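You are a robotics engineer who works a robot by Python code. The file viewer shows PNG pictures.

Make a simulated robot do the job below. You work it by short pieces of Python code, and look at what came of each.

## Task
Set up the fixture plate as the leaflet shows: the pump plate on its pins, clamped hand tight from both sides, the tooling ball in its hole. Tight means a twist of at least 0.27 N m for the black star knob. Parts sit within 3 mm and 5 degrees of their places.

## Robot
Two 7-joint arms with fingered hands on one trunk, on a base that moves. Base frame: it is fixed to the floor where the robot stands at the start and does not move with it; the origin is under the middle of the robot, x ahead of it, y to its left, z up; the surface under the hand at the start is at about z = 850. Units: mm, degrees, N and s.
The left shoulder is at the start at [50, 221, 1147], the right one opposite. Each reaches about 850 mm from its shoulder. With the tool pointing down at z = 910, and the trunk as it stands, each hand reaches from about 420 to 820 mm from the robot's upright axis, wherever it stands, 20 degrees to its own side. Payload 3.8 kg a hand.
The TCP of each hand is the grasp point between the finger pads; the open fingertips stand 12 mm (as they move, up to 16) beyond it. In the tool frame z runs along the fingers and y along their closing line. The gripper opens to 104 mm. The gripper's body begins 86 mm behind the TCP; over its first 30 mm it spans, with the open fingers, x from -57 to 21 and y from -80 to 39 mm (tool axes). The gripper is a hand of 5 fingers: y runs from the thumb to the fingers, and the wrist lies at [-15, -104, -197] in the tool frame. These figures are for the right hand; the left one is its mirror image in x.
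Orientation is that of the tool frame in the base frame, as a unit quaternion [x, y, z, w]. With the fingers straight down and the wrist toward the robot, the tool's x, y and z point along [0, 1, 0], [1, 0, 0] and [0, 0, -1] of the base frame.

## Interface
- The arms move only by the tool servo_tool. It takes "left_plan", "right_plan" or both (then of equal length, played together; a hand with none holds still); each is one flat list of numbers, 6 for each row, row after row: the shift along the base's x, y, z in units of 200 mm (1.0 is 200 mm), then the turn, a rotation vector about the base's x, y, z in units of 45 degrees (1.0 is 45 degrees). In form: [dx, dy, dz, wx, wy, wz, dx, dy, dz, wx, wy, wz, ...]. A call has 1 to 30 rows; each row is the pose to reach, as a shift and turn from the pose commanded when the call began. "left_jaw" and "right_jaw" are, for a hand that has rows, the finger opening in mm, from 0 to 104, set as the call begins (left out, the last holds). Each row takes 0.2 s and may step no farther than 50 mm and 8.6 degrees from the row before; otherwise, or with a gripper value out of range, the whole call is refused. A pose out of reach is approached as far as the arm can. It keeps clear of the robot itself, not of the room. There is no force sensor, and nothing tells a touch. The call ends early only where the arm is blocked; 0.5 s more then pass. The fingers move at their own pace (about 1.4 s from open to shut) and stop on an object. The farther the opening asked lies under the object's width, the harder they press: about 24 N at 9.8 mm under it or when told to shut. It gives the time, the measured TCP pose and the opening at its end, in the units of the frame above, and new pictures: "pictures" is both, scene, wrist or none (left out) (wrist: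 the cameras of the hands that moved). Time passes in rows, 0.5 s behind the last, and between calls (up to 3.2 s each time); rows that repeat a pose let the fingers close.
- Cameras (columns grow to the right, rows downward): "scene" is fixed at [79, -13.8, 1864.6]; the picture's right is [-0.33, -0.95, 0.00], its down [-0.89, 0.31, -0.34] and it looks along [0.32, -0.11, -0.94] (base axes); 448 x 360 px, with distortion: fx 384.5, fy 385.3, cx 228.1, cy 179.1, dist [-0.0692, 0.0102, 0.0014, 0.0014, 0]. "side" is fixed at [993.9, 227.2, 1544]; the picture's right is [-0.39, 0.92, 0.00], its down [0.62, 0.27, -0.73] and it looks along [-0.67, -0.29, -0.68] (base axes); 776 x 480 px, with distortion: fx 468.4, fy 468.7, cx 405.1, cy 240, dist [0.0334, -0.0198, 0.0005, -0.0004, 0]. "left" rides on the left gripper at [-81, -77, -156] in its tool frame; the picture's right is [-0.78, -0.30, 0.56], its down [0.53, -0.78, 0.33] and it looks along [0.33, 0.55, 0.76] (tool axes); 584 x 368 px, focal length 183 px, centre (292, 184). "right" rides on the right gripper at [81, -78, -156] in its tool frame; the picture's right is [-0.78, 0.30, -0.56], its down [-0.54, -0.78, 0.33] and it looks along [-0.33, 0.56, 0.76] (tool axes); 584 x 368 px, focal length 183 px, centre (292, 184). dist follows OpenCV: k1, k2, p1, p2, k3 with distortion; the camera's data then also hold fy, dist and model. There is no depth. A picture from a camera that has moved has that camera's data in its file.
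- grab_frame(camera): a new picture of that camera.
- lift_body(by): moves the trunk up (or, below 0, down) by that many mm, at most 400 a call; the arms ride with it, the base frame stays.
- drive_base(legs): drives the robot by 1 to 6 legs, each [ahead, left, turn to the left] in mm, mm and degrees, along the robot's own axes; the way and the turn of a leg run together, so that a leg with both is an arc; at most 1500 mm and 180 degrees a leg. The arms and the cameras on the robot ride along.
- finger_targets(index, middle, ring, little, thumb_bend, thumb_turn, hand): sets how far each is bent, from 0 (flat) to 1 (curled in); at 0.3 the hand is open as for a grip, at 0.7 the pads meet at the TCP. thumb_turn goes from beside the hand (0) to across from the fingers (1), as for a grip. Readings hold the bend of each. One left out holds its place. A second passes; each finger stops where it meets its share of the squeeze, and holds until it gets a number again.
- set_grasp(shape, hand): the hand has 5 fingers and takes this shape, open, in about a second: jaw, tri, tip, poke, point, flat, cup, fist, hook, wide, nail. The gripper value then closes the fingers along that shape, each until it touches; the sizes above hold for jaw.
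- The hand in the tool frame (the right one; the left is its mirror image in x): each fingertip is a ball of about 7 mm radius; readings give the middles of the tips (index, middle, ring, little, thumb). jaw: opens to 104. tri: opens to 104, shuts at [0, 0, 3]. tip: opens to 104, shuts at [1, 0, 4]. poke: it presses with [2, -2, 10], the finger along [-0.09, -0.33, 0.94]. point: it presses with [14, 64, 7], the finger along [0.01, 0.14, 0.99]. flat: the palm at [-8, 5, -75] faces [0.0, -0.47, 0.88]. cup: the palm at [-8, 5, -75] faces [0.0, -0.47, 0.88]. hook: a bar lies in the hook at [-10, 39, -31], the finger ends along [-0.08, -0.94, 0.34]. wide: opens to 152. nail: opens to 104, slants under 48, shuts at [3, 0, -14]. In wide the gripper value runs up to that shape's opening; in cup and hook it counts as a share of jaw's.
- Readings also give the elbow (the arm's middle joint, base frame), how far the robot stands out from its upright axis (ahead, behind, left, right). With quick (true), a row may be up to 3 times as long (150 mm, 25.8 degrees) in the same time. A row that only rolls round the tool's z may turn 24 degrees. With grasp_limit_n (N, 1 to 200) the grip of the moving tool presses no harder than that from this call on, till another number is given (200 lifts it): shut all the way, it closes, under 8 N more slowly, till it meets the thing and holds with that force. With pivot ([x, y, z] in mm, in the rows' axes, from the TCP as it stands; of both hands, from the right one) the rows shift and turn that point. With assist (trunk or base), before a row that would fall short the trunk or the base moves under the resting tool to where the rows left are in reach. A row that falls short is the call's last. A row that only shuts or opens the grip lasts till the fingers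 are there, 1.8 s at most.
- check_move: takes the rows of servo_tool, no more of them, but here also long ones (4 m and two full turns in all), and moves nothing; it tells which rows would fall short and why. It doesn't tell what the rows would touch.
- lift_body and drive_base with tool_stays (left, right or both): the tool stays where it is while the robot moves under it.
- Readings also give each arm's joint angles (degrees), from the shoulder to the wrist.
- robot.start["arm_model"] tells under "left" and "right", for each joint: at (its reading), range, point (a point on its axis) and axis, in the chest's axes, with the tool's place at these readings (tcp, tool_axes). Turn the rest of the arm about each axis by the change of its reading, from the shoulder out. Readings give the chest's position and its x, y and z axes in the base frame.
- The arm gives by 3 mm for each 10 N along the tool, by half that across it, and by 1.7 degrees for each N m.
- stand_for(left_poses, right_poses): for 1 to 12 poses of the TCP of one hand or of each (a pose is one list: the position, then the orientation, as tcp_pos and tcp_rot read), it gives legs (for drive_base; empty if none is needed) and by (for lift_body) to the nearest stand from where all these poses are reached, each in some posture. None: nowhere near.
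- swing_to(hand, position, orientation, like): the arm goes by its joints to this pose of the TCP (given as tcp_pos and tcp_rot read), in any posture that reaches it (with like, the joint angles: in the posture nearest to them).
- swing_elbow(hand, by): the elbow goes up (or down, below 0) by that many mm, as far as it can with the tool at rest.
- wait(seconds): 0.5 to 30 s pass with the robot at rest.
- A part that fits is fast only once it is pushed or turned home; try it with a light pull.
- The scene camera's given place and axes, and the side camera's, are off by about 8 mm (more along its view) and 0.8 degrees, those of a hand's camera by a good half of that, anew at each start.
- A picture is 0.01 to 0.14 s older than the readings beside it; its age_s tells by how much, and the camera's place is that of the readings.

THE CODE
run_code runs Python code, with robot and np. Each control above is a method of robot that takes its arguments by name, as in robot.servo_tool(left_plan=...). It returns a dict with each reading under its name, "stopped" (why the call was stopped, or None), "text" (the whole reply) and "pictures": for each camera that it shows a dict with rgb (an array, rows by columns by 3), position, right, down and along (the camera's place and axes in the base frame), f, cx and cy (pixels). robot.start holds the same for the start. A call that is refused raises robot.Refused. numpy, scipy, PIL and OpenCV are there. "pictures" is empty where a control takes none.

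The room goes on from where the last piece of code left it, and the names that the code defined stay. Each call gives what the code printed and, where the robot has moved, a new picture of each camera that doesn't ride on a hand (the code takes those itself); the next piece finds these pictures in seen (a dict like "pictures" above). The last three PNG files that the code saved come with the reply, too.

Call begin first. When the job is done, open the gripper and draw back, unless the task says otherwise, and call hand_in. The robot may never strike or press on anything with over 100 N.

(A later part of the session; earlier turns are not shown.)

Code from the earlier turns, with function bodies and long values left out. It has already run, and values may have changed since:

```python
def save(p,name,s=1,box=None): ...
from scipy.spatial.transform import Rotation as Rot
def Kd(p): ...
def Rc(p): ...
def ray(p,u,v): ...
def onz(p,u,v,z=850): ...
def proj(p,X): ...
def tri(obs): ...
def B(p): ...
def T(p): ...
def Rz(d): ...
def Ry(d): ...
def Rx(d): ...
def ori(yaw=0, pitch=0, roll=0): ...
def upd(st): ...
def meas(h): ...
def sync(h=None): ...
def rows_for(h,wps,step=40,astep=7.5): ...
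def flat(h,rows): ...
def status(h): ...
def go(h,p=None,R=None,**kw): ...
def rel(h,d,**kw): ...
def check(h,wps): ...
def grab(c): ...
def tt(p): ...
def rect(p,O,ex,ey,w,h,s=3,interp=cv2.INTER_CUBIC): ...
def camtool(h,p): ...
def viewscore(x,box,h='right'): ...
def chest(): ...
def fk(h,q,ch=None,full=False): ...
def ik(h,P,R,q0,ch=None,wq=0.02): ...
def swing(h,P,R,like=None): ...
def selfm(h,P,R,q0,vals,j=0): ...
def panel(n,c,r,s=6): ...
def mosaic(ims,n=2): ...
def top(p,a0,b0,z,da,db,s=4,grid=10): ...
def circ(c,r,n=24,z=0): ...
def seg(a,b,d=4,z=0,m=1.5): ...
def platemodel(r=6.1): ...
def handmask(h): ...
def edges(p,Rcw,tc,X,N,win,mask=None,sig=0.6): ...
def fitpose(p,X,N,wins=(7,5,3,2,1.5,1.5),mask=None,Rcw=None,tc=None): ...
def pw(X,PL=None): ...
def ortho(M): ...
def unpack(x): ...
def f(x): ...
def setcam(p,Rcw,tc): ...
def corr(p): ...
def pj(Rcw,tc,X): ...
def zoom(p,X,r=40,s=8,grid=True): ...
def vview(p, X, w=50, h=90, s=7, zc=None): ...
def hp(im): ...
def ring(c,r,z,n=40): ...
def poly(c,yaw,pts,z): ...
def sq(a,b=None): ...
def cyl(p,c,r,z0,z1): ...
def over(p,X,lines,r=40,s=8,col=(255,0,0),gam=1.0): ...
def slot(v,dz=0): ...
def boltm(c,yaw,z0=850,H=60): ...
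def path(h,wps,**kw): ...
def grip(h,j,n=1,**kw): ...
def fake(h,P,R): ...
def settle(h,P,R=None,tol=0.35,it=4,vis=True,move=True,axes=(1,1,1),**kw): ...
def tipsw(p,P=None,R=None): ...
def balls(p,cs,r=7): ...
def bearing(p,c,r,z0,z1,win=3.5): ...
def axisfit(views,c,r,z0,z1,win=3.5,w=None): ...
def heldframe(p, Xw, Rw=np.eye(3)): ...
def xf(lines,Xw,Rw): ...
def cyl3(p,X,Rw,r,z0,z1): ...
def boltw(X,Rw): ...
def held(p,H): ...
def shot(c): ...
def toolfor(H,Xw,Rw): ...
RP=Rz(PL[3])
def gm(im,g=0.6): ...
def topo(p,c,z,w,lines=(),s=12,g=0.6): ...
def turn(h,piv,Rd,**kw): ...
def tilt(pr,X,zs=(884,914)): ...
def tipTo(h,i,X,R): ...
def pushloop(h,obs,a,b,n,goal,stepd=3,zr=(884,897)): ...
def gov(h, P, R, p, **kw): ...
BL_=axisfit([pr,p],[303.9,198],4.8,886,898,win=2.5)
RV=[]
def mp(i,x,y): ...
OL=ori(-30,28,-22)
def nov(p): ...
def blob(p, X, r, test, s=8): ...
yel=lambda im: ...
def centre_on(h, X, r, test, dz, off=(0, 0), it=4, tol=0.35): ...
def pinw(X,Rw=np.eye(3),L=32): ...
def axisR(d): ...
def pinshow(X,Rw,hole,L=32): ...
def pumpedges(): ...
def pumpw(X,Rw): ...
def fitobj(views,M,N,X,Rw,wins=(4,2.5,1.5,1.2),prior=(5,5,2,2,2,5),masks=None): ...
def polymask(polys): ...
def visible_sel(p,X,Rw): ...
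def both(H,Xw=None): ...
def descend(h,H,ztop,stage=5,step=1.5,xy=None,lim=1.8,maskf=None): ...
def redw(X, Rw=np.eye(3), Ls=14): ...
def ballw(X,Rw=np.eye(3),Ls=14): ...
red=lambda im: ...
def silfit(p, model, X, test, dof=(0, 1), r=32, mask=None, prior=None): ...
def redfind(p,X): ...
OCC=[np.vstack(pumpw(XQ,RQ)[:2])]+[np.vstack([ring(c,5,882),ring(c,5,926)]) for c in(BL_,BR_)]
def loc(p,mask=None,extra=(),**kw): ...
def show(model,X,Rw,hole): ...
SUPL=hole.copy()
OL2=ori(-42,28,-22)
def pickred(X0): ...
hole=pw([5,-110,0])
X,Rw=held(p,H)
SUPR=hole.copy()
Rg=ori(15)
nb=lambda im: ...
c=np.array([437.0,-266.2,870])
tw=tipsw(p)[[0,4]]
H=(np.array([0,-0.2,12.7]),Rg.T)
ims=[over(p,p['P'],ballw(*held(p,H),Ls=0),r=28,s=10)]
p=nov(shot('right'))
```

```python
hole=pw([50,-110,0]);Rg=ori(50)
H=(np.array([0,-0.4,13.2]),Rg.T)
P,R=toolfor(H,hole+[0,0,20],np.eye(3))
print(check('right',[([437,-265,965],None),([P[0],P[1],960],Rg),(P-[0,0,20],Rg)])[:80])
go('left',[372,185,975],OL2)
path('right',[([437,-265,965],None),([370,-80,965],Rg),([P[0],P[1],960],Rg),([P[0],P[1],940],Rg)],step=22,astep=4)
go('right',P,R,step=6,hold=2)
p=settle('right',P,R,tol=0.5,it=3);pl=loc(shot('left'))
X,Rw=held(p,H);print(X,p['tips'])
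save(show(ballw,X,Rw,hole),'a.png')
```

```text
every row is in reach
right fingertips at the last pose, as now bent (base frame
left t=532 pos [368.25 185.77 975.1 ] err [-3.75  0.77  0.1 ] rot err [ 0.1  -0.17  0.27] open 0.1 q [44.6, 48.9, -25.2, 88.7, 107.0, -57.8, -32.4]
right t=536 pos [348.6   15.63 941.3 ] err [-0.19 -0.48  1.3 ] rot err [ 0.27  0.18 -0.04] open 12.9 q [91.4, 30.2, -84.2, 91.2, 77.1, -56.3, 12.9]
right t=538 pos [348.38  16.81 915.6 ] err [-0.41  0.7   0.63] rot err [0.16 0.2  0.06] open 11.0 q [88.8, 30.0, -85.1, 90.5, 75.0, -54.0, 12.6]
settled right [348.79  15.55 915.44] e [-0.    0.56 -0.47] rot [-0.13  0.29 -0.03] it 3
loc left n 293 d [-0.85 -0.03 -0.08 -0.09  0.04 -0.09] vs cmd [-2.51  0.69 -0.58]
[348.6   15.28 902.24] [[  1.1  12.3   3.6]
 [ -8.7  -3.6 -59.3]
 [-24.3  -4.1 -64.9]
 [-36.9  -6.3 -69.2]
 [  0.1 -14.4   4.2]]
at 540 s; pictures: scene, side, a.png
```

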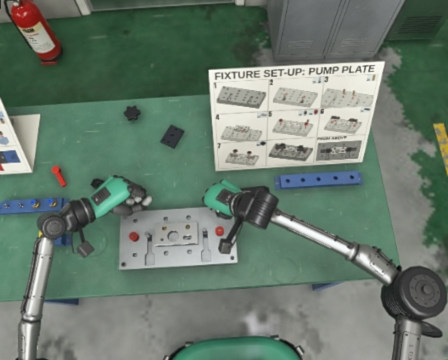

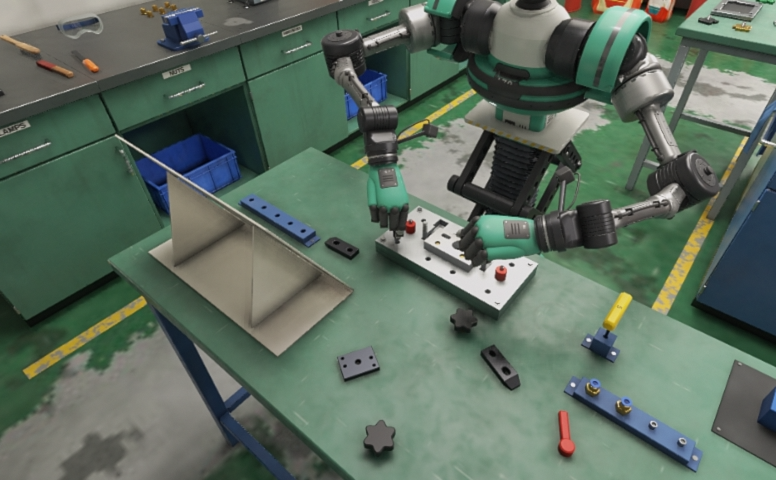

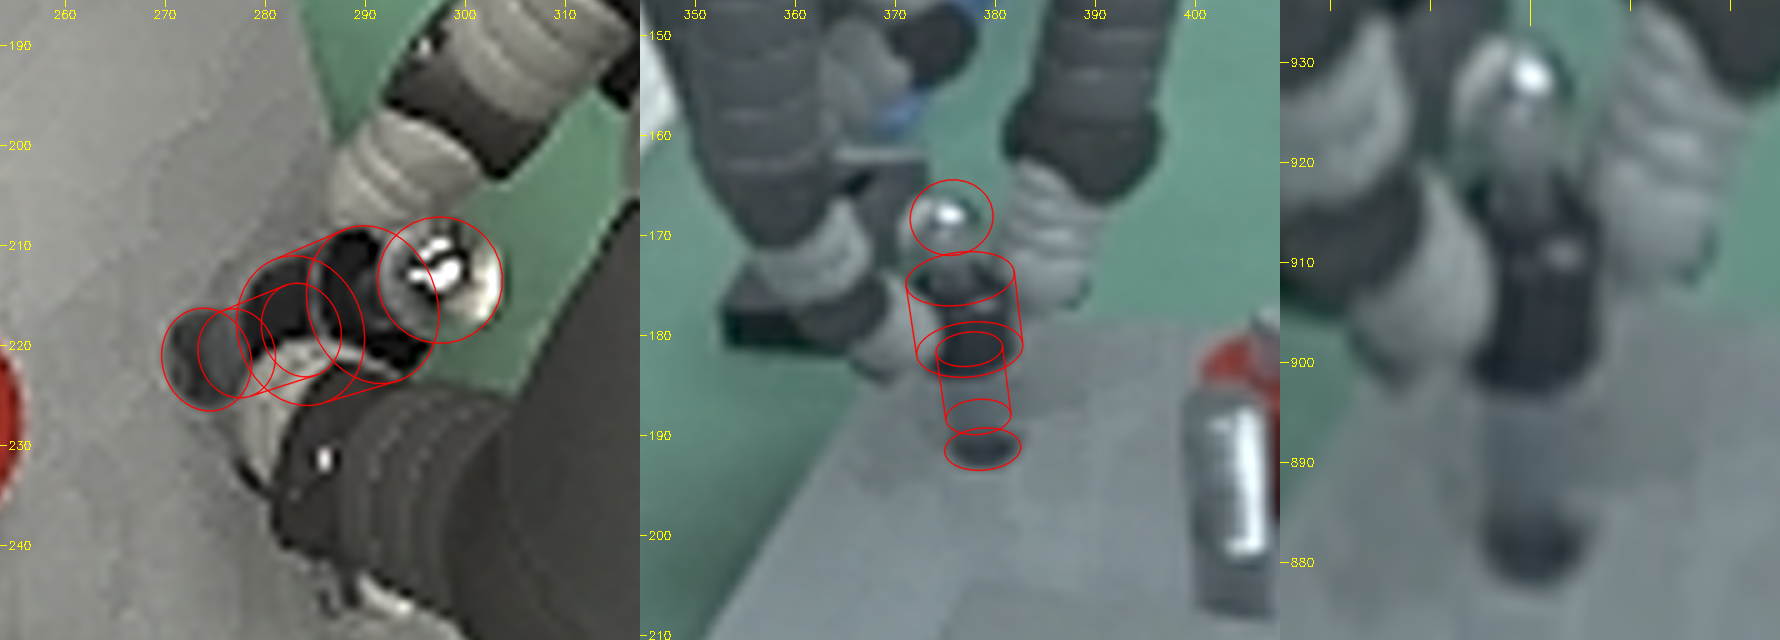

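```python
Xt=X+[1.7,0,25.5];Xb=X+[0.1,0,-14]
H=heldframe(p,X+[0.65,0,-0.3],axisR(Xt-Xb))
P,R=toolfor(H,hole+[0,0,17],np.eye(3))
gov('right',P,R,p,hold=2,astep=2)
p=settle('right',P,R,tol=0.4,it=4);pl=loc(shot('left'))
X,Rw=held(p,H);print(X,p['tips'])
save(show(ballw,X,Rw,hole),'a.png')
```

```text
right t=541 pos [345.49  16.74 910.1 ] err [-1.73  1.65 -0.94] rot err [-0.07  0.17  0.05] open 14.5 q [88.4, 31.3, -85.8, 93.4, 70.8, -52.6, 15.1]
settled right [347.39  15.43 912.25] e [ 0.14  0.65 -0.01] rot [-0.   -0.11 -0.03] it 4
loc left n 288 d [-0.82 -0.01 -0.06 -0.07  0.05 -0.06] vs cmd [-2.49  0.71 -0.56]
[348.37  15.16 898.78] [[  1.3  13.1   4.5]
 [ -8.7  -3.6 -59.3]
 [-24.3  -4.1 -64.9]
 [-36.9  -6.3 -69.2]
 [ -0.4 -12.7   2. ]]
at 544 s; pictures: scene, side, a.png
```

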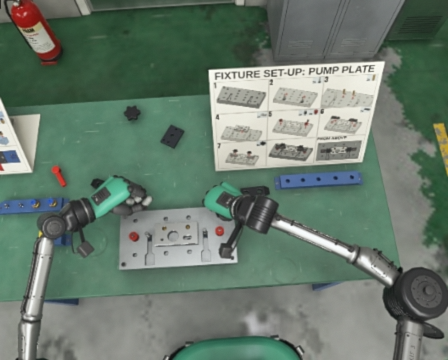

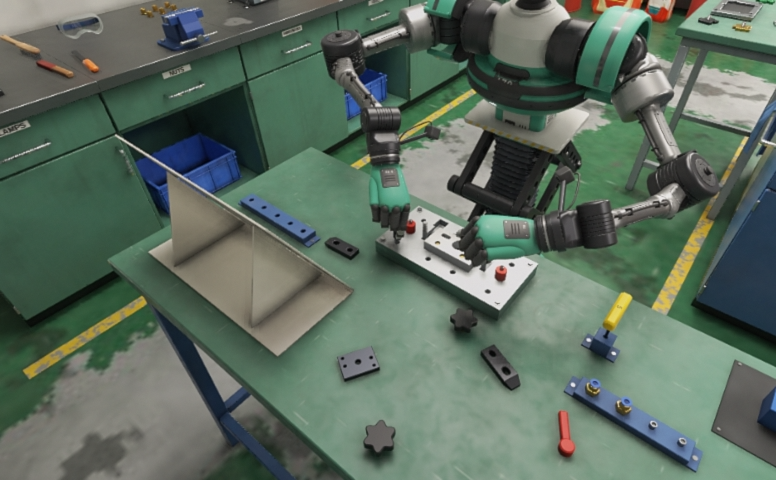

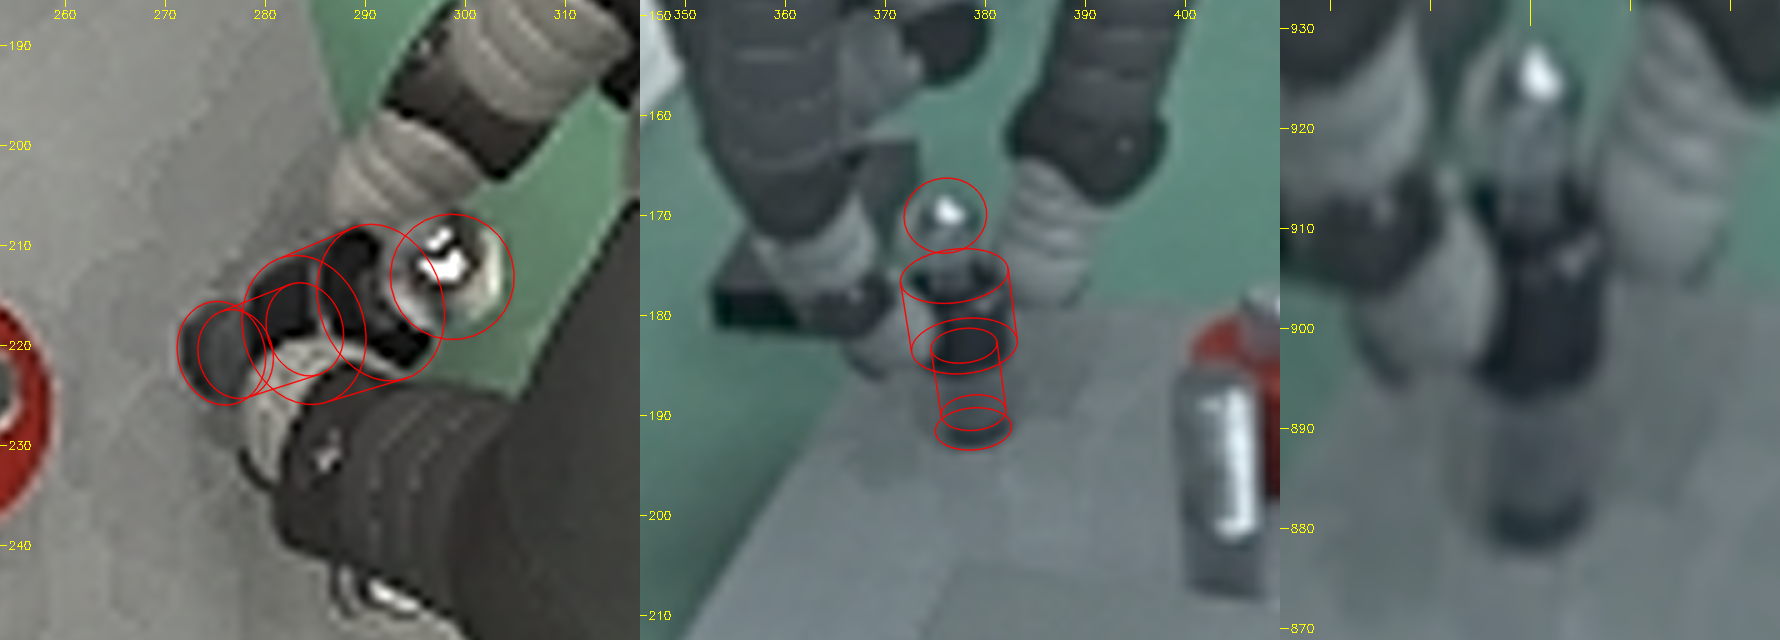

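```python
H=heldframe(p,X+[-0.6,0,-0.3],Rw)
rel('right',[0.6,0.6,0],hold=2,quiet=True)
p=descend('right',H,880.8,stage=3.5,xy=hole);pl=loc(shot('left'))
X,Rw=held(p,H);save(show(ballw,X,Rw,hole),'a.png')
```

```text
start [348.17  16.43 899.15]
  X [348.59  15.56 896.19] lag [ 0.24 -0.57  0.55] tips moved [0. 0. 0. 0. 0. 0.]
  X [348.37  15.76 892.69] lag [ 0.05 -0.49  0.54] tips moved [ 0.   0.   0.   1.1 -0.6  0.9]
  X [348.87  15.81 889.21] lag [ 0.46 -0.47  0.56] tips moved [ 0.3 -1.2  0.1  2.  -0.4  0.5]
  X [348.4   16.04 885.8 ] lag [ 0.16 -0.23  0.66] tips moved [ 0.3 -1.2  0.1  2.  -0.4  0.5]
  X [348.3   16.13 882.55] lag [-0.01 -0.04  0.9 ] tips moved [ 0.3 -1.2  0.1  0.2 -2.3  0.4]
  X [348.11  16.12 882.64] lag [-0.32  0.11  1.84] tips moved [ 0.3 -1.2  0.1  0.2 -2.3  0.4]
  resisted
loc left n 288 d [-0.38 -1.01 -0.31 -0.12 -0.03 -0.04] vs cmd [-3.09  0.87 -0.11]
at 551 s; pictures: scene, side, a.png
```

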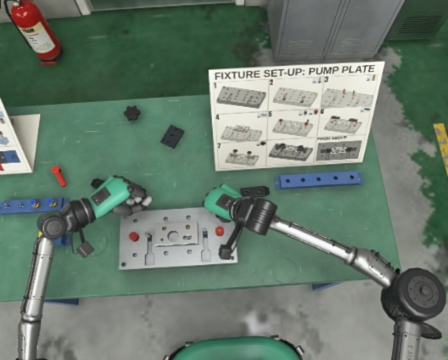

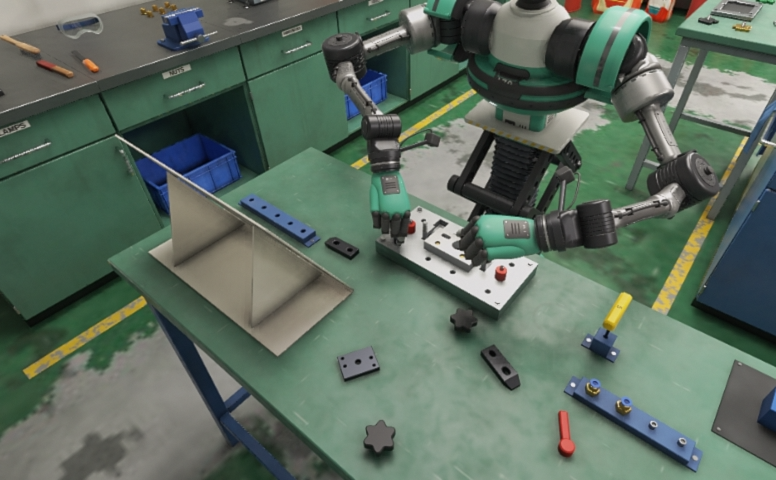

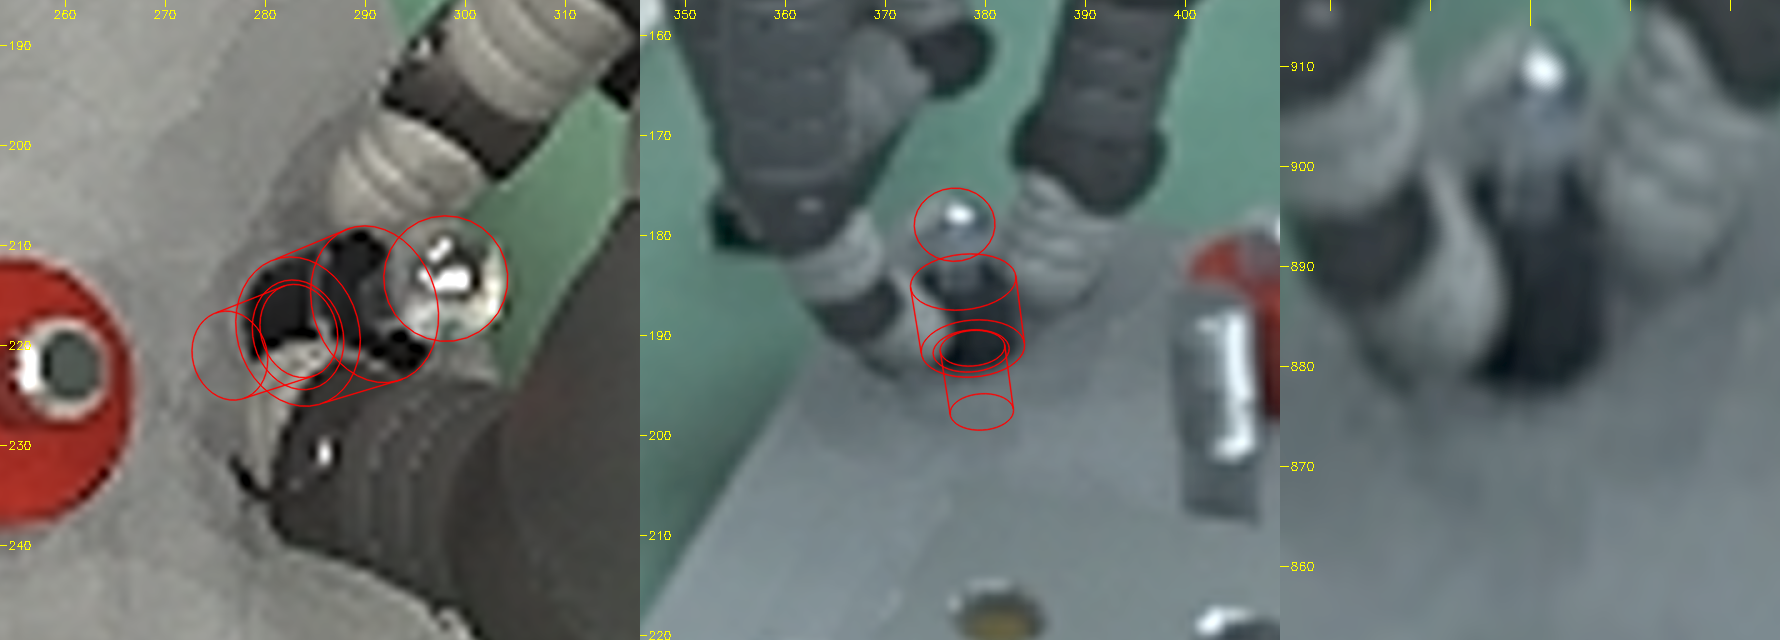

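```python
grip('right',20,3);grip('right',28,2)
rel('right',[0,0,30],step=6,quiet=True);rel('right',[0,0,40],step=20,quiet=True)
BALL=hole.copy()
p=loc(shot('right'));pl=loc(shot('left'))
im0=np.hstack([over(q,hole+[0,0,12],ballw(hole,Ls=0),r=28,s=10,gam=.8) for q in(p,pl)]+[over(pl,SUPR+[0,0,12],redw(SUPR,Ls=0),r=28,s=10,gam=.8)])
OCC.append(np.vstack([ring(hole,8,882),ring(hole,8,914)]))
KV=[]
for P,o_ in [([440,-140,945],(20,0,0)),([430,-150,935],(-25,0,0)),([425,-100,940],(60,0,0))]:
    go('right',P,ori(*o_),hold=3);KV.append(loc(shot('right')))
save(im0,'b.png')
save(mosaic([gm(top(q,412,-88,863,60,110,7),.5) for q in KV+[RV[1]]]),'a.png')
```

```text
right jaw 20 open 18.7 tips [[0.9, 15.2, 4.2], [-8.7, -3.6, -59.3], [-24.3, -4.1, -64.9], [-36.9, -6.3, -69.2], [0.0, -18.2, 2.8]] [0.63, 1.0, 1.0, 1.0, 0.63, 1.0]
right jaw 28 open 30.7 tips [[0.7, 21.0, 4.6], [-9.0, -4.5, -48.1], [-24.9, -8.7, -55.2], [-37.4, -8.0, -62.1], [0.0, -24.2, 2.3]] [0.58, 0.93, 0.95, 0.96, 0.57, 1.0]
loc right n 378 d [-0.77 -0.19 -0.29 -0.07  0.03  0.11] vs cmd [-0.41  0.93  2.04]
loc left n 288 d [-0.37 -1.07 -0.47 -0.11 -0.01 -0.02] vs cmd [-2.6   0.95 -0.57]
right t=557 pos [ 440.96 -142.65  943.9 ] err [ 0.96 -2.65 -1.1 ] rot err [0.36 0.2  0.28] open 28.5 q [91.4, 39.9, -83.3, 81.3, 70.5, -57.5, 24.9]
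loc right n 73 d [ 0.16 -0.25 -0.11 -0.03 -0.02 -0.03] vs cmd [ 1.12 -2.89 -1.21]
right t=559 pos [ 431.22 -149.81  934.3 ] err [ 1.22  0.19 -0.7 ] rot err [0.25 0.06 0.04] open 28.5 q [92.8, 33.1, -86.8, 84.2, 49.9, -81.6, 78.8]
loc right n 23 d [-0.74  0.32  0.1   0.02  0.03  0.07] vs cmd [ 0.48  0.51 -0.6 ]
right t=562 pos [426.13 -99.65 940.5 ] err [1.13 0.35 0.5 ] rot err [0.14 0.21 0.07] open 28.5 q [87.8, 32.8, -75.8, 68.2, 96.6, -62.0, -29.7]
loc right n 302 d [-0.48 -0.1  -0.07  0.05  0.03  0.03] vs cmd [0.65 0.26 0.43]
at 562 s; pictures: scene, side, b.png, a.png
```

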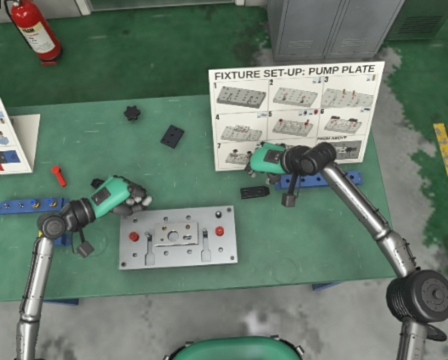

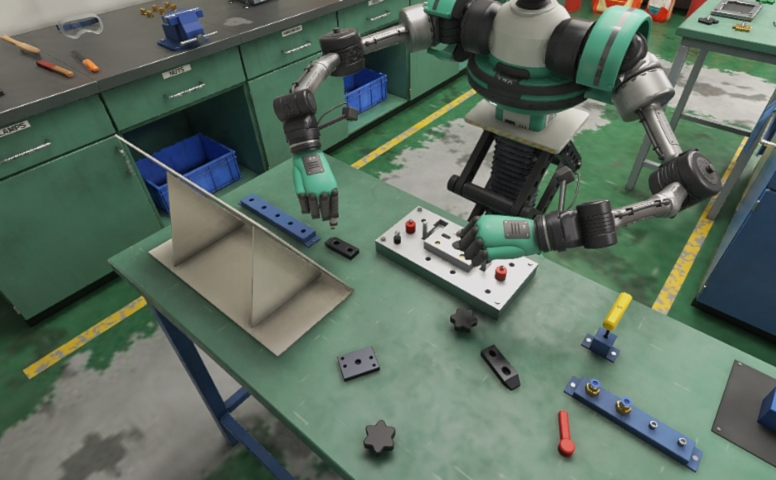

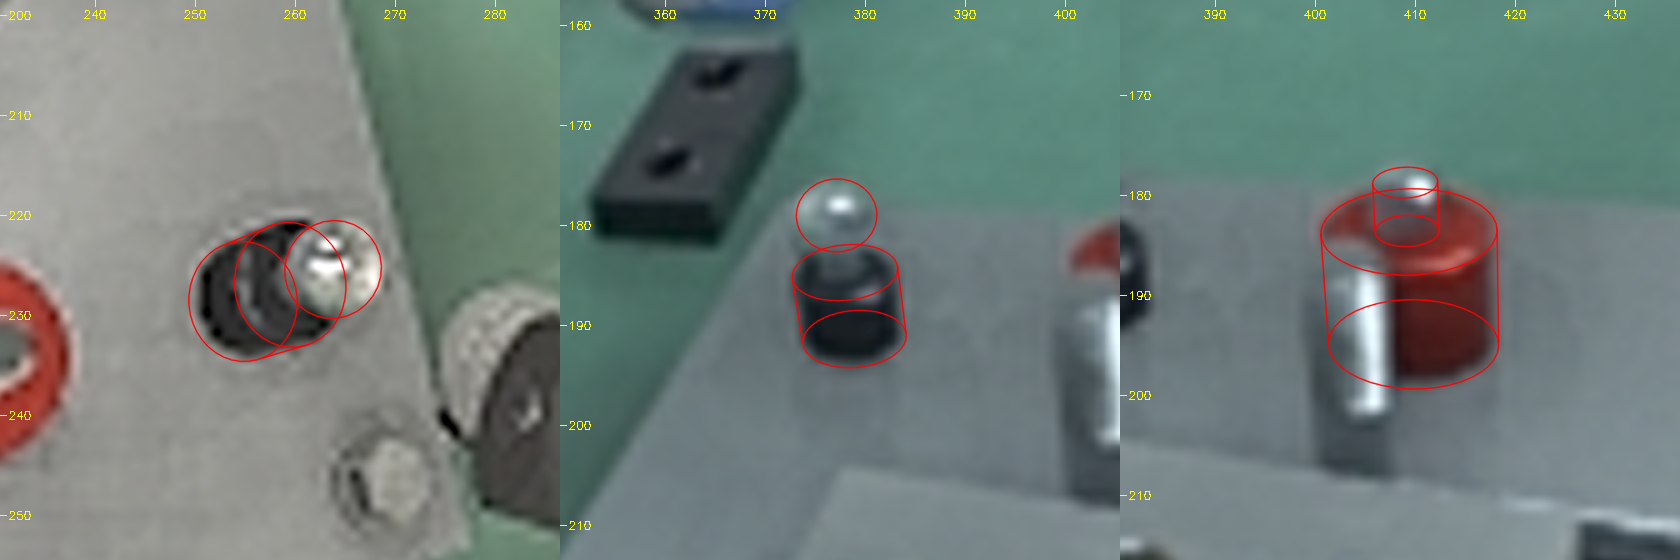

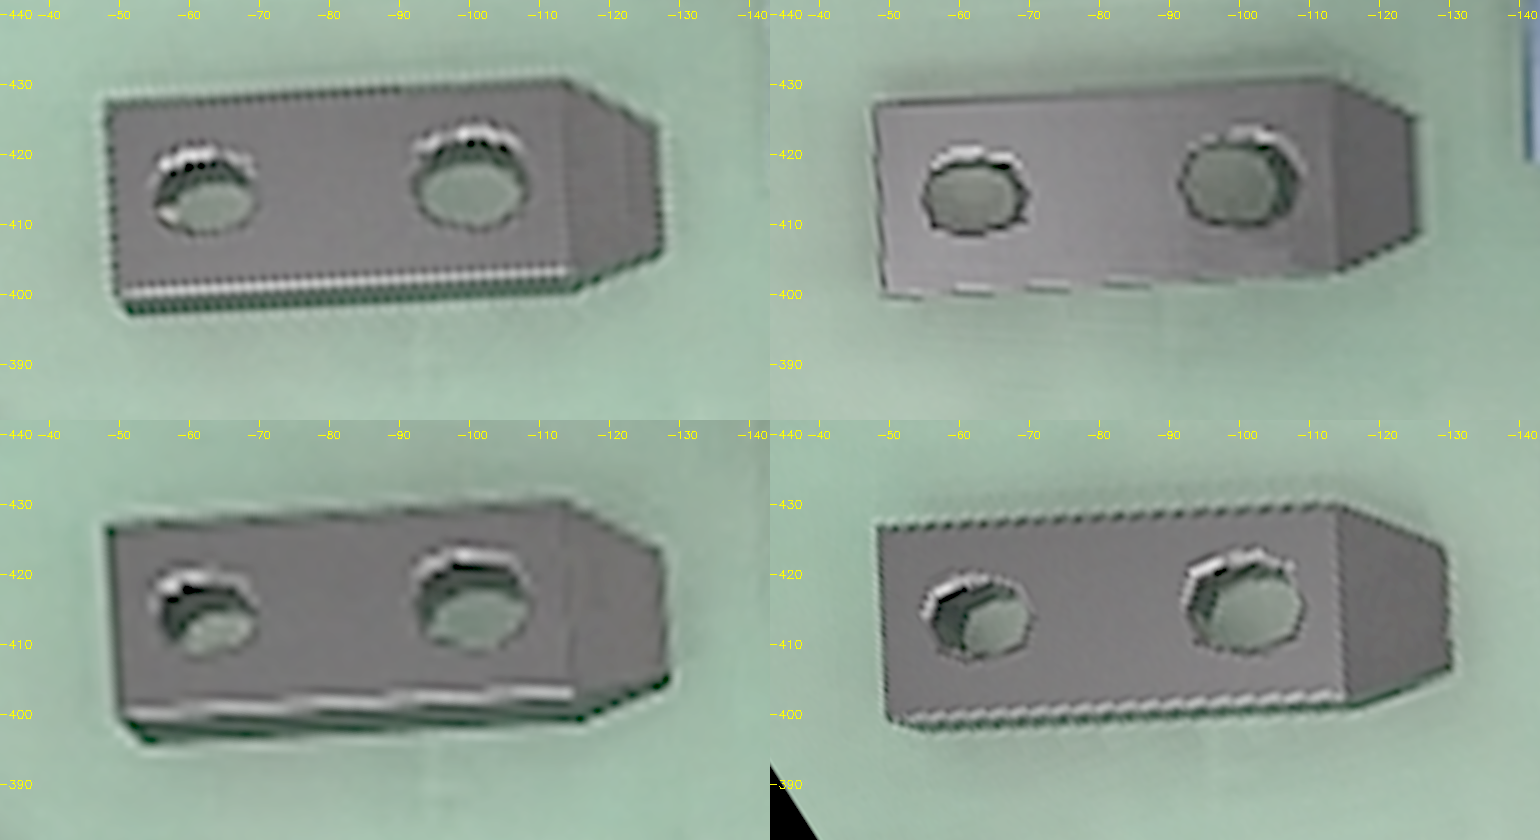

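```python
def oval(c,ra,rb,n=24,z=0):
    t=(np.arange(n)+.5)*2*np.pi/n;N=np.c_[np.cos(t),np.sin(t),0*t]
    return np.array([c[0],c[1],z])+N*ra+np.c_[0*t,np.sign(np.sin(t))*(rb-ra),0*t],N
E=[seg(*x,d=2,m=1.5) for x in [((14,52),(14,-14)),((-14,-14),(-14,52)),((-14,52),(14,52))]]+[oval((0,0),6.6,7.8),oval((0,38),5.8,7.2)]
KM,KN=np.vstack([e[0] for e in E]),np.vstack([e[1] for e in E])
def clampw(X,Rw):
    L=[poly((0,0),0,[(14,52),(14,-14),(-14,-14),(-14,52)],0),poly((0,0),0,[(14,52),(14,-14),(9,-28),(-9,-28),(-14,-14),(-14,52)],-12)]
    for e in (oval((0,0),6.6,7.8)[0],oval((0,38),5.8,7.2)[0]): L.append(np.vstack([e,e[:1]]))
    return xf(L,np.array(X,float),Rw)
Xk,Rk=fitobj(KV,KM,KN,[416.4,-100.2,862],Rz(2.7),prior=(3,3,2,.1,.1,3),wins=(2,1.5,1.2))
save(mosaic([over(q,Xk+[0,12,0],clampw(Xk,Rk),r=55,s=6,gam=.5) for q in KV],3),'b.png')
yk=Rot.from_matrix(Rk).as_euler('ZYX',degrees=True)[0];Rg=ori(yk)
print(check('right',[([416,-85,960],Rg),([304,213,970],ori(0)),([304,213,915],ori(0))])[:150])
go('right',[416,-86,940],Rg,astep=7)
upd(robot.set_grasp(shape='tri',hand='right'))
G=Xk+Rk@[0,15,0]
go('right',[G[0],G[1],890],Rg,jaw=46,step=15,hold=5)
p=loc(shot('right'));Xk,Rk=fitobj([p],KM,KN,Xk,Rk,prior=(3,3,.1,.1,.1,3),wins=(2,1.5,1.2));G=Xk+Rk@[0,15,0]
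gov('right',[G[0],G[1],866],Rg,p,step=6,hold=2)
p=loc(shot('right'));print(p['tips'])
save(over(p,G,clampw(Xk,Rk),r=55,s=7,gam=.6),'a.png')
```

```text
fit [ 416.11 -100.08  862.78] ypr [ 2.92 -0.03 -0.01] n [128, 123, 126] med 0.42
every row is in reach
right fingertips at the last pose, as now bent (base frame): [[370.0, 119.0, 911.0], [344.0, 117.0, 963.0], [337.0, 103.0, 970.0
right t=564 pos [415.37 -84.05 940.9 ] err [-0.63  1.95  0.9 ] rot err [ 0.14 -0.39 -0.24] open 28.5 q [94.4, 33.4, -88.1, 88.7, 56.2, -68.3, 58.7]
right t=568 pos [414.86 -84.82 890.7 ] err [-0.49  0.28  0.7 ] rot err [ 0.21 -0.29 -0.01] open 46.5 q [90.2, 32.9, -90.9, 87.5, 51.8, -63.6, 61.3]
loc right n 64 d [-0.21  0.47 -0.01  0.   -0.   -0.01] vs cmd [-0.7   0.75  0.69]
fit [415.67 -99.41 862.78] ypr [ 2.16 -0.03 -0.01] n [54] med 0.32
right t=569 pos [415.22 -85.03 866.  ] err [-0.58  0.14  0.69] rot err [ 0.39  0.14 -0.03] open 46.5 q [87.8, 32.1, -91.5, 85.8, 50.2, -61.7, 61.7]
loc right n 52 d [-0.39  0.5  -0.16 -0.02 -0.01 -0.02] vs cmd [-0.96  0.65  0.53]
[[  9.1  29.4   3.6]
 [ -7.9  30.1   3.9]
 [-24.9  -8.7 -55.2]
 [-35.9  -8.4 -61.9]
 [  0.  -30.8   3.5]]
at 569 s; pictures: scene, side, b.png, a.png
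```

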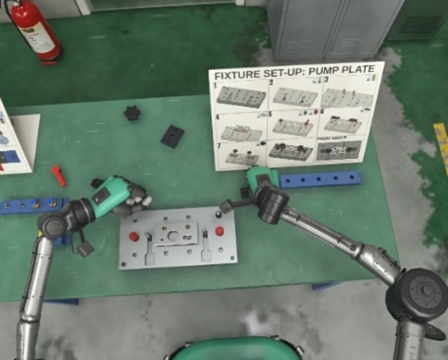

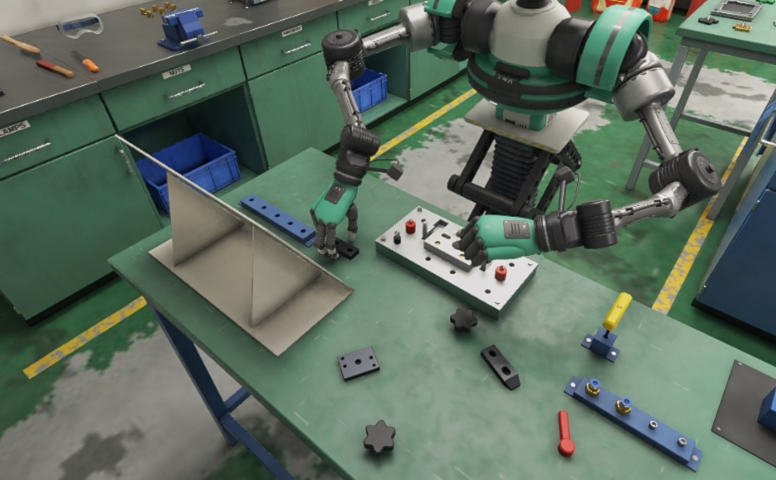

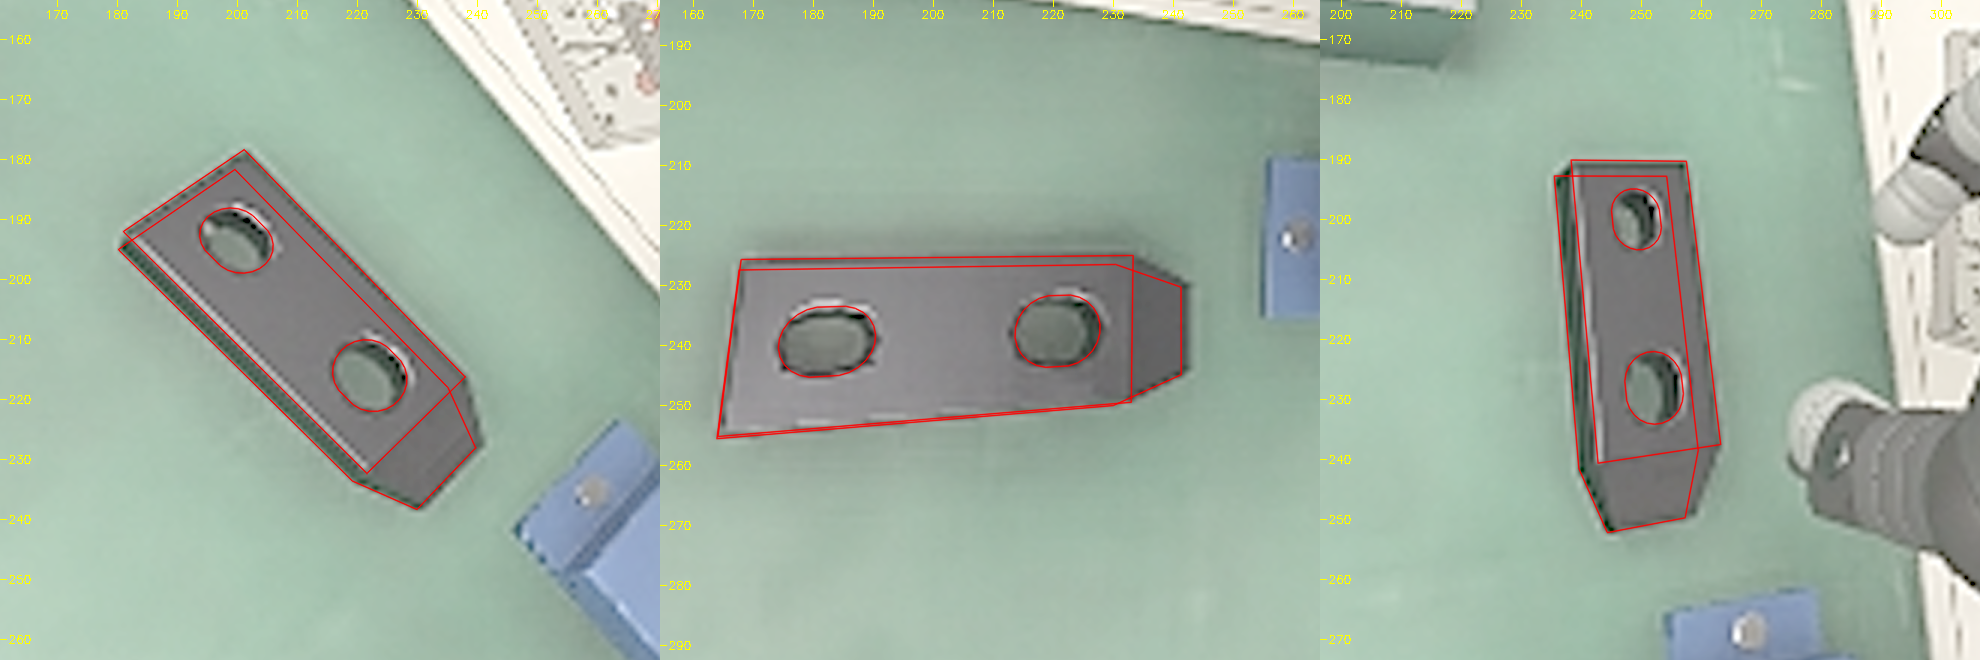

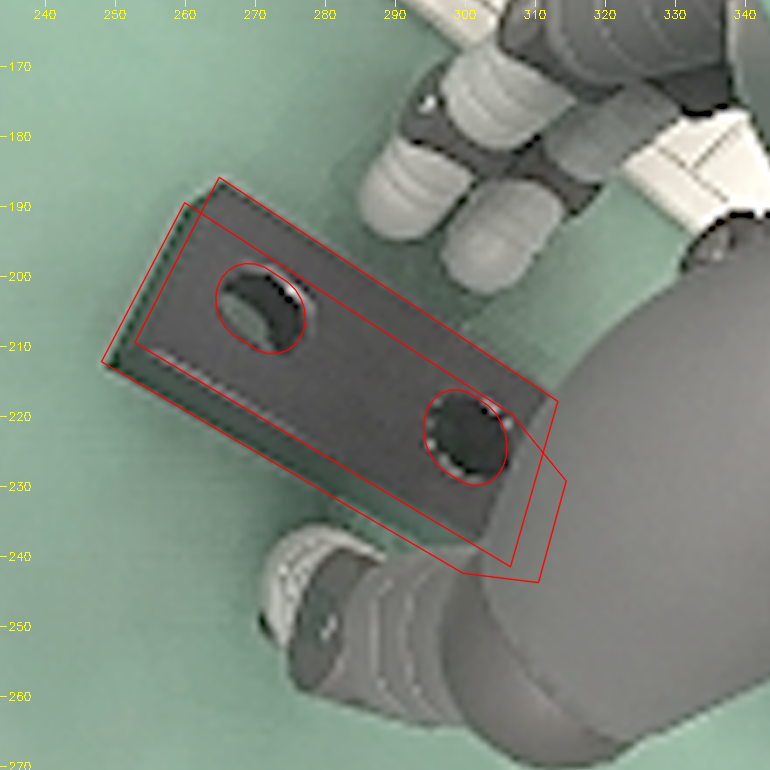

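```python
path('left',[([400,280,1000],OL),([432,345,965],OL)])
rel('right',[0.4,-0.3,-4.5],step=2,hold=2)
grip('right',33,2);grip('right',0,6,grasp_limit_n=14)
MK2=polymask([[[268,260],[270,228],[298,228],[303,224],[310,210],[330,198],[338,165],[345,138],[480,210],[584,210],[584,368],[410,368],[400,290],[330,278]]])
p=loc(shot('right'));Xk,Rk=fitobj([p],KM,KN,Xk,Rk,prior=(3,3,.1,.1,.1,3),wins=(2,1.5,1.2),masks=[MK2]);H=heldframe(p,Xk,Rk);print(H[0])
ims=[over(p,G,clampw(Xk,Rk),r=50,s=8,gam=.6)]
rel('right',[0,0,20],step=4,hold=2)
p=loc(shot('right'));ims.append(over(p,p['Pv'],clampw(*held(p,H)),r=50,s=8,gam=.6));print(p['tips']);save(mosaic(ims),'a.png')
```

```text
left t=571 pos [429.67 344.87 963.6 ] err [-2.33 -0.13 -1.4 ] rot err [ 0.02 -0.04  0.02] open 0.1 q [53.6, 47.8, -21.0, 59.2, 109.1, -66.1, -46.4]
right t=572 pos [415.85 -84.65 861.8 ] err [-0.36  0.82  0.99] rot err [ 0.48  0.07 -0.03] open 46.5 q [87.4, 31.8, -91.6, 85.2, 50.0, -61.3, 61.7]
right jaw 33 open 30.2 tips [[9.0, 24.1, 4.2], [-7.7, 24.0, 3.3], [-25.3, -7.1, -55.7], [-36.0, -8.2, -63.1], [0.6, -26.5, 4.5]] [0.56, 0.57, 0.95, 0.97, 0.58, 1.0]
right jaw 0 open 22.0 tips [[8.8, 18.3, 3.7], [-7.8, 17.9, 4.0], [-25.2, -5.1, -64.6], [-37.1, -5.9, -71.4], [-0.3, -18.4, 3.2]] [0.61, 0.61, 1.0, 1.0, 0.61, 1.0]
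loc right n 50 d [ 0.23  0.23  0.04 -0.01  0.   -0.  ] vs cmd [0.33 1.28 1.33]
fit [417.43 -98.65 862.79] ypr [ 2.35 -0.04 -0.01] n [87] med 0.24
[-14.49   0.19  -0.63]
right t=577 pos [416.17 -83.21 881.  ] err [-0.03  2.26  0.19] rot err [-0.09  0.06 -0.03] open 21.5 q [90.1, 32.2, -91.7, 86.3, 52.0, -63.2, 61.1]
loc right n 54 d [ 0.17 -1.24  0.16  0.02  0.01  0.  ] vs cmd [0.14 1.02 0.35]
[[  8.8  18.3   3.7]
 [ -7.8  17.9   4. ]
 [-25.2  -5.1 -64.6]
 [-37.1  -5.9 -71.4]
 [ -0.3 -18.4   3.2]]
at 577 s; pictures: scene, side, a.png
```

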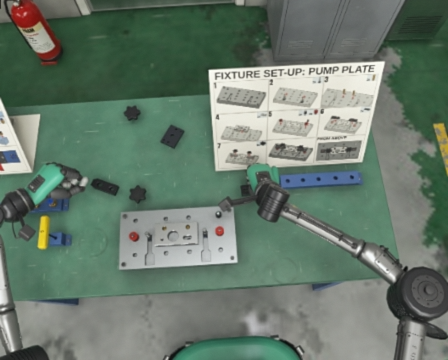

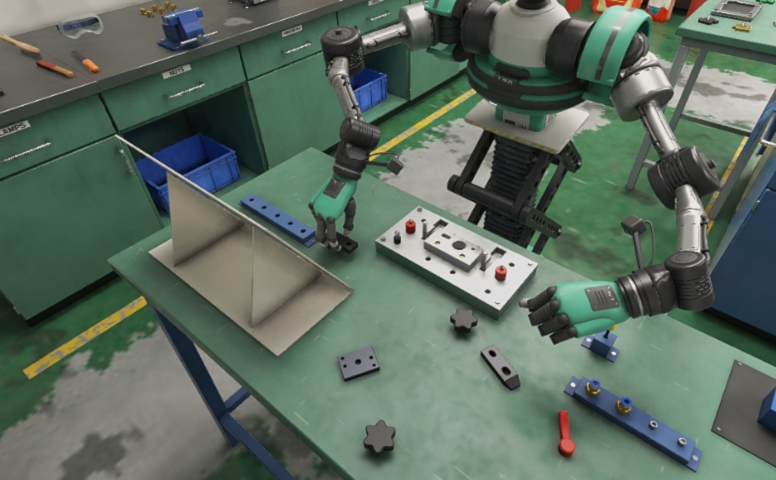

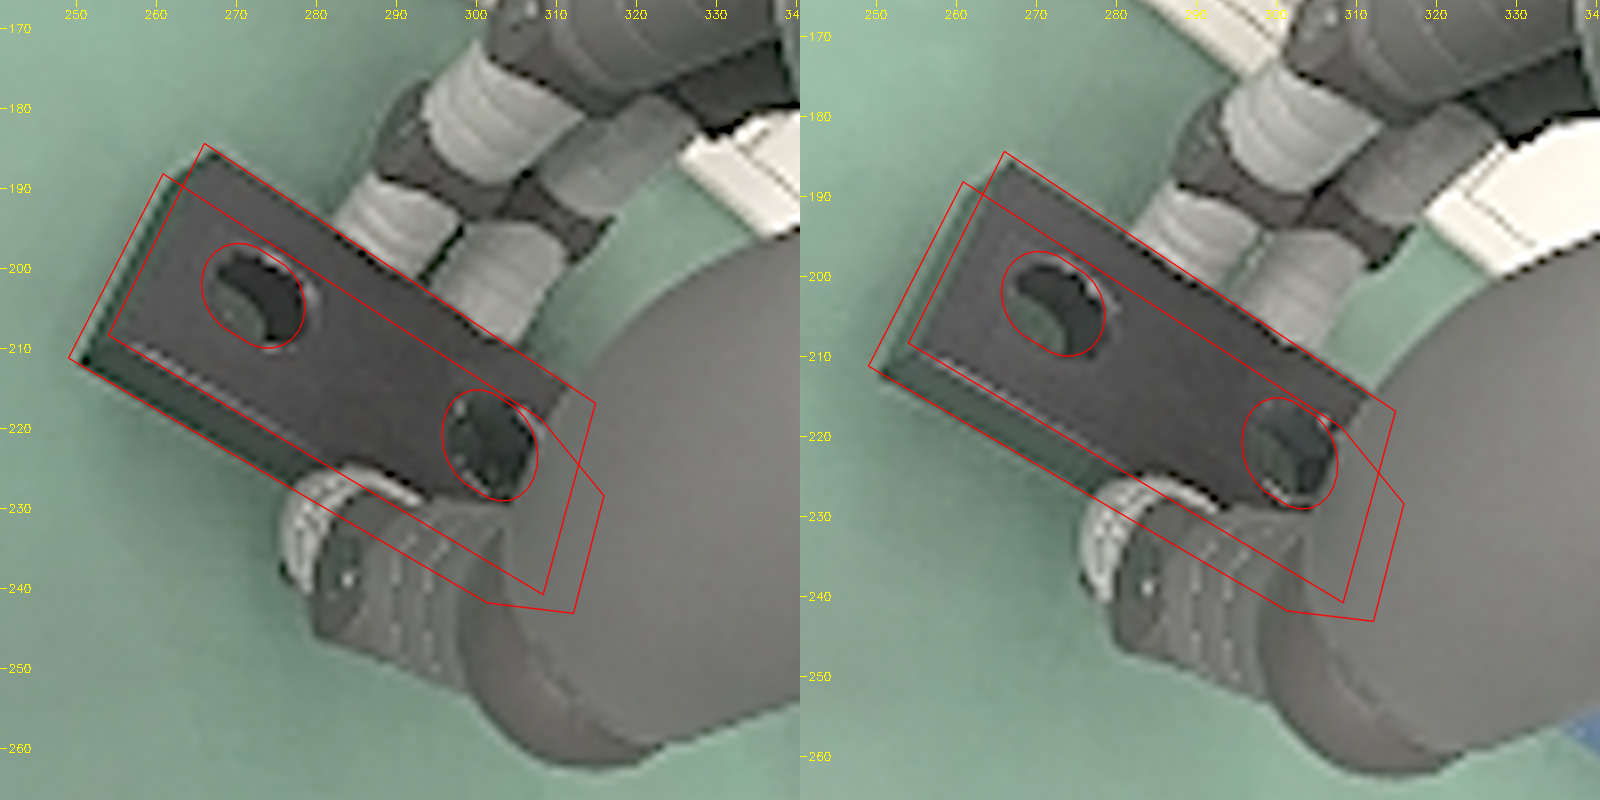

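```python
H=(H[0]+[-0.9,0,0],H[1])
KT=np.array([303.6,197.7,0])
P,R=toolfor(H,KT+[0,0,943],RP)
path('right',[([416,-85,970],None),([P[0],P[1],970],R)],step=22,astep=4)
go('right',P,R,step=6,hold=2)
def kocc(X,Rw): return [np.vstack(clampw(X,Rw)[:2])]
def both(H,h='right',o='left'):
    p=nov(shot(h));X,Rw=held(p,H);loc(p,extra=kocc(X,Rw));X,Rw=held(p,H)
    pl=shot(o);loc(pl,extra=kocc(X,Rw));return p,pl,X,Rw
p,pl,X,Rw=both(H)
X2,R2=fitobj([p,pl],KM,KN,X,Rw,prior=(1.5,1.5,1,1,1,2),masks=[MK2,handmask('left')],wins=(2,1.5,1.2));print(X)
def posts(B_,S_): return lambda q: cyl(q,np.array(B_[:2]),5,903,926)+cyl(q,np.array(S_[:2]),4,903,912)
save(mosaic([over(q,X2+[0,15,-8],lambda q:clampw(X2,R2)+posts(BL_,SUPL)(q),r=55,s=8,gam=g) for q,g in[(p,.6),(pl,.5)]]),'a.png')
```

```text
right t=582 pos [302.12 213.92 970.6 ] err [-1.21  0.83  0.6 ] rot err [ 0.06  0.05 -0.19] open 21.5 q [99.0, -14.4, -88.5, 66.1, 54.3, -85.5, 81.4]
right t=583 pos [302.84 213.18 942.7 ] err [-0.48  0.1   0.35] rot err [ 0.09 -0.11 -0.1 ] open 21.5 q [97.2, -14.5, -91.2, 65.9, 53.3, -83.2, 82.9]
loc right n 240 d [-0.49  1.18  0.17  0.05  0.06  0.05] vs cmd [-0.98  1.28  0.52]
loc left n 155 d [ 0.43  0.54  0.29 -0.09 -0.07 -0.08] vs cmd [-1.72  0.87 -1.31]
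fit [303.29 198.59 942.82] ypr [ 0.55  0.53 -0.46] n [95, 100] med 0.26
[302.61 198.98 943.48]
at 583 s; pictures: scene, side, a.png
```

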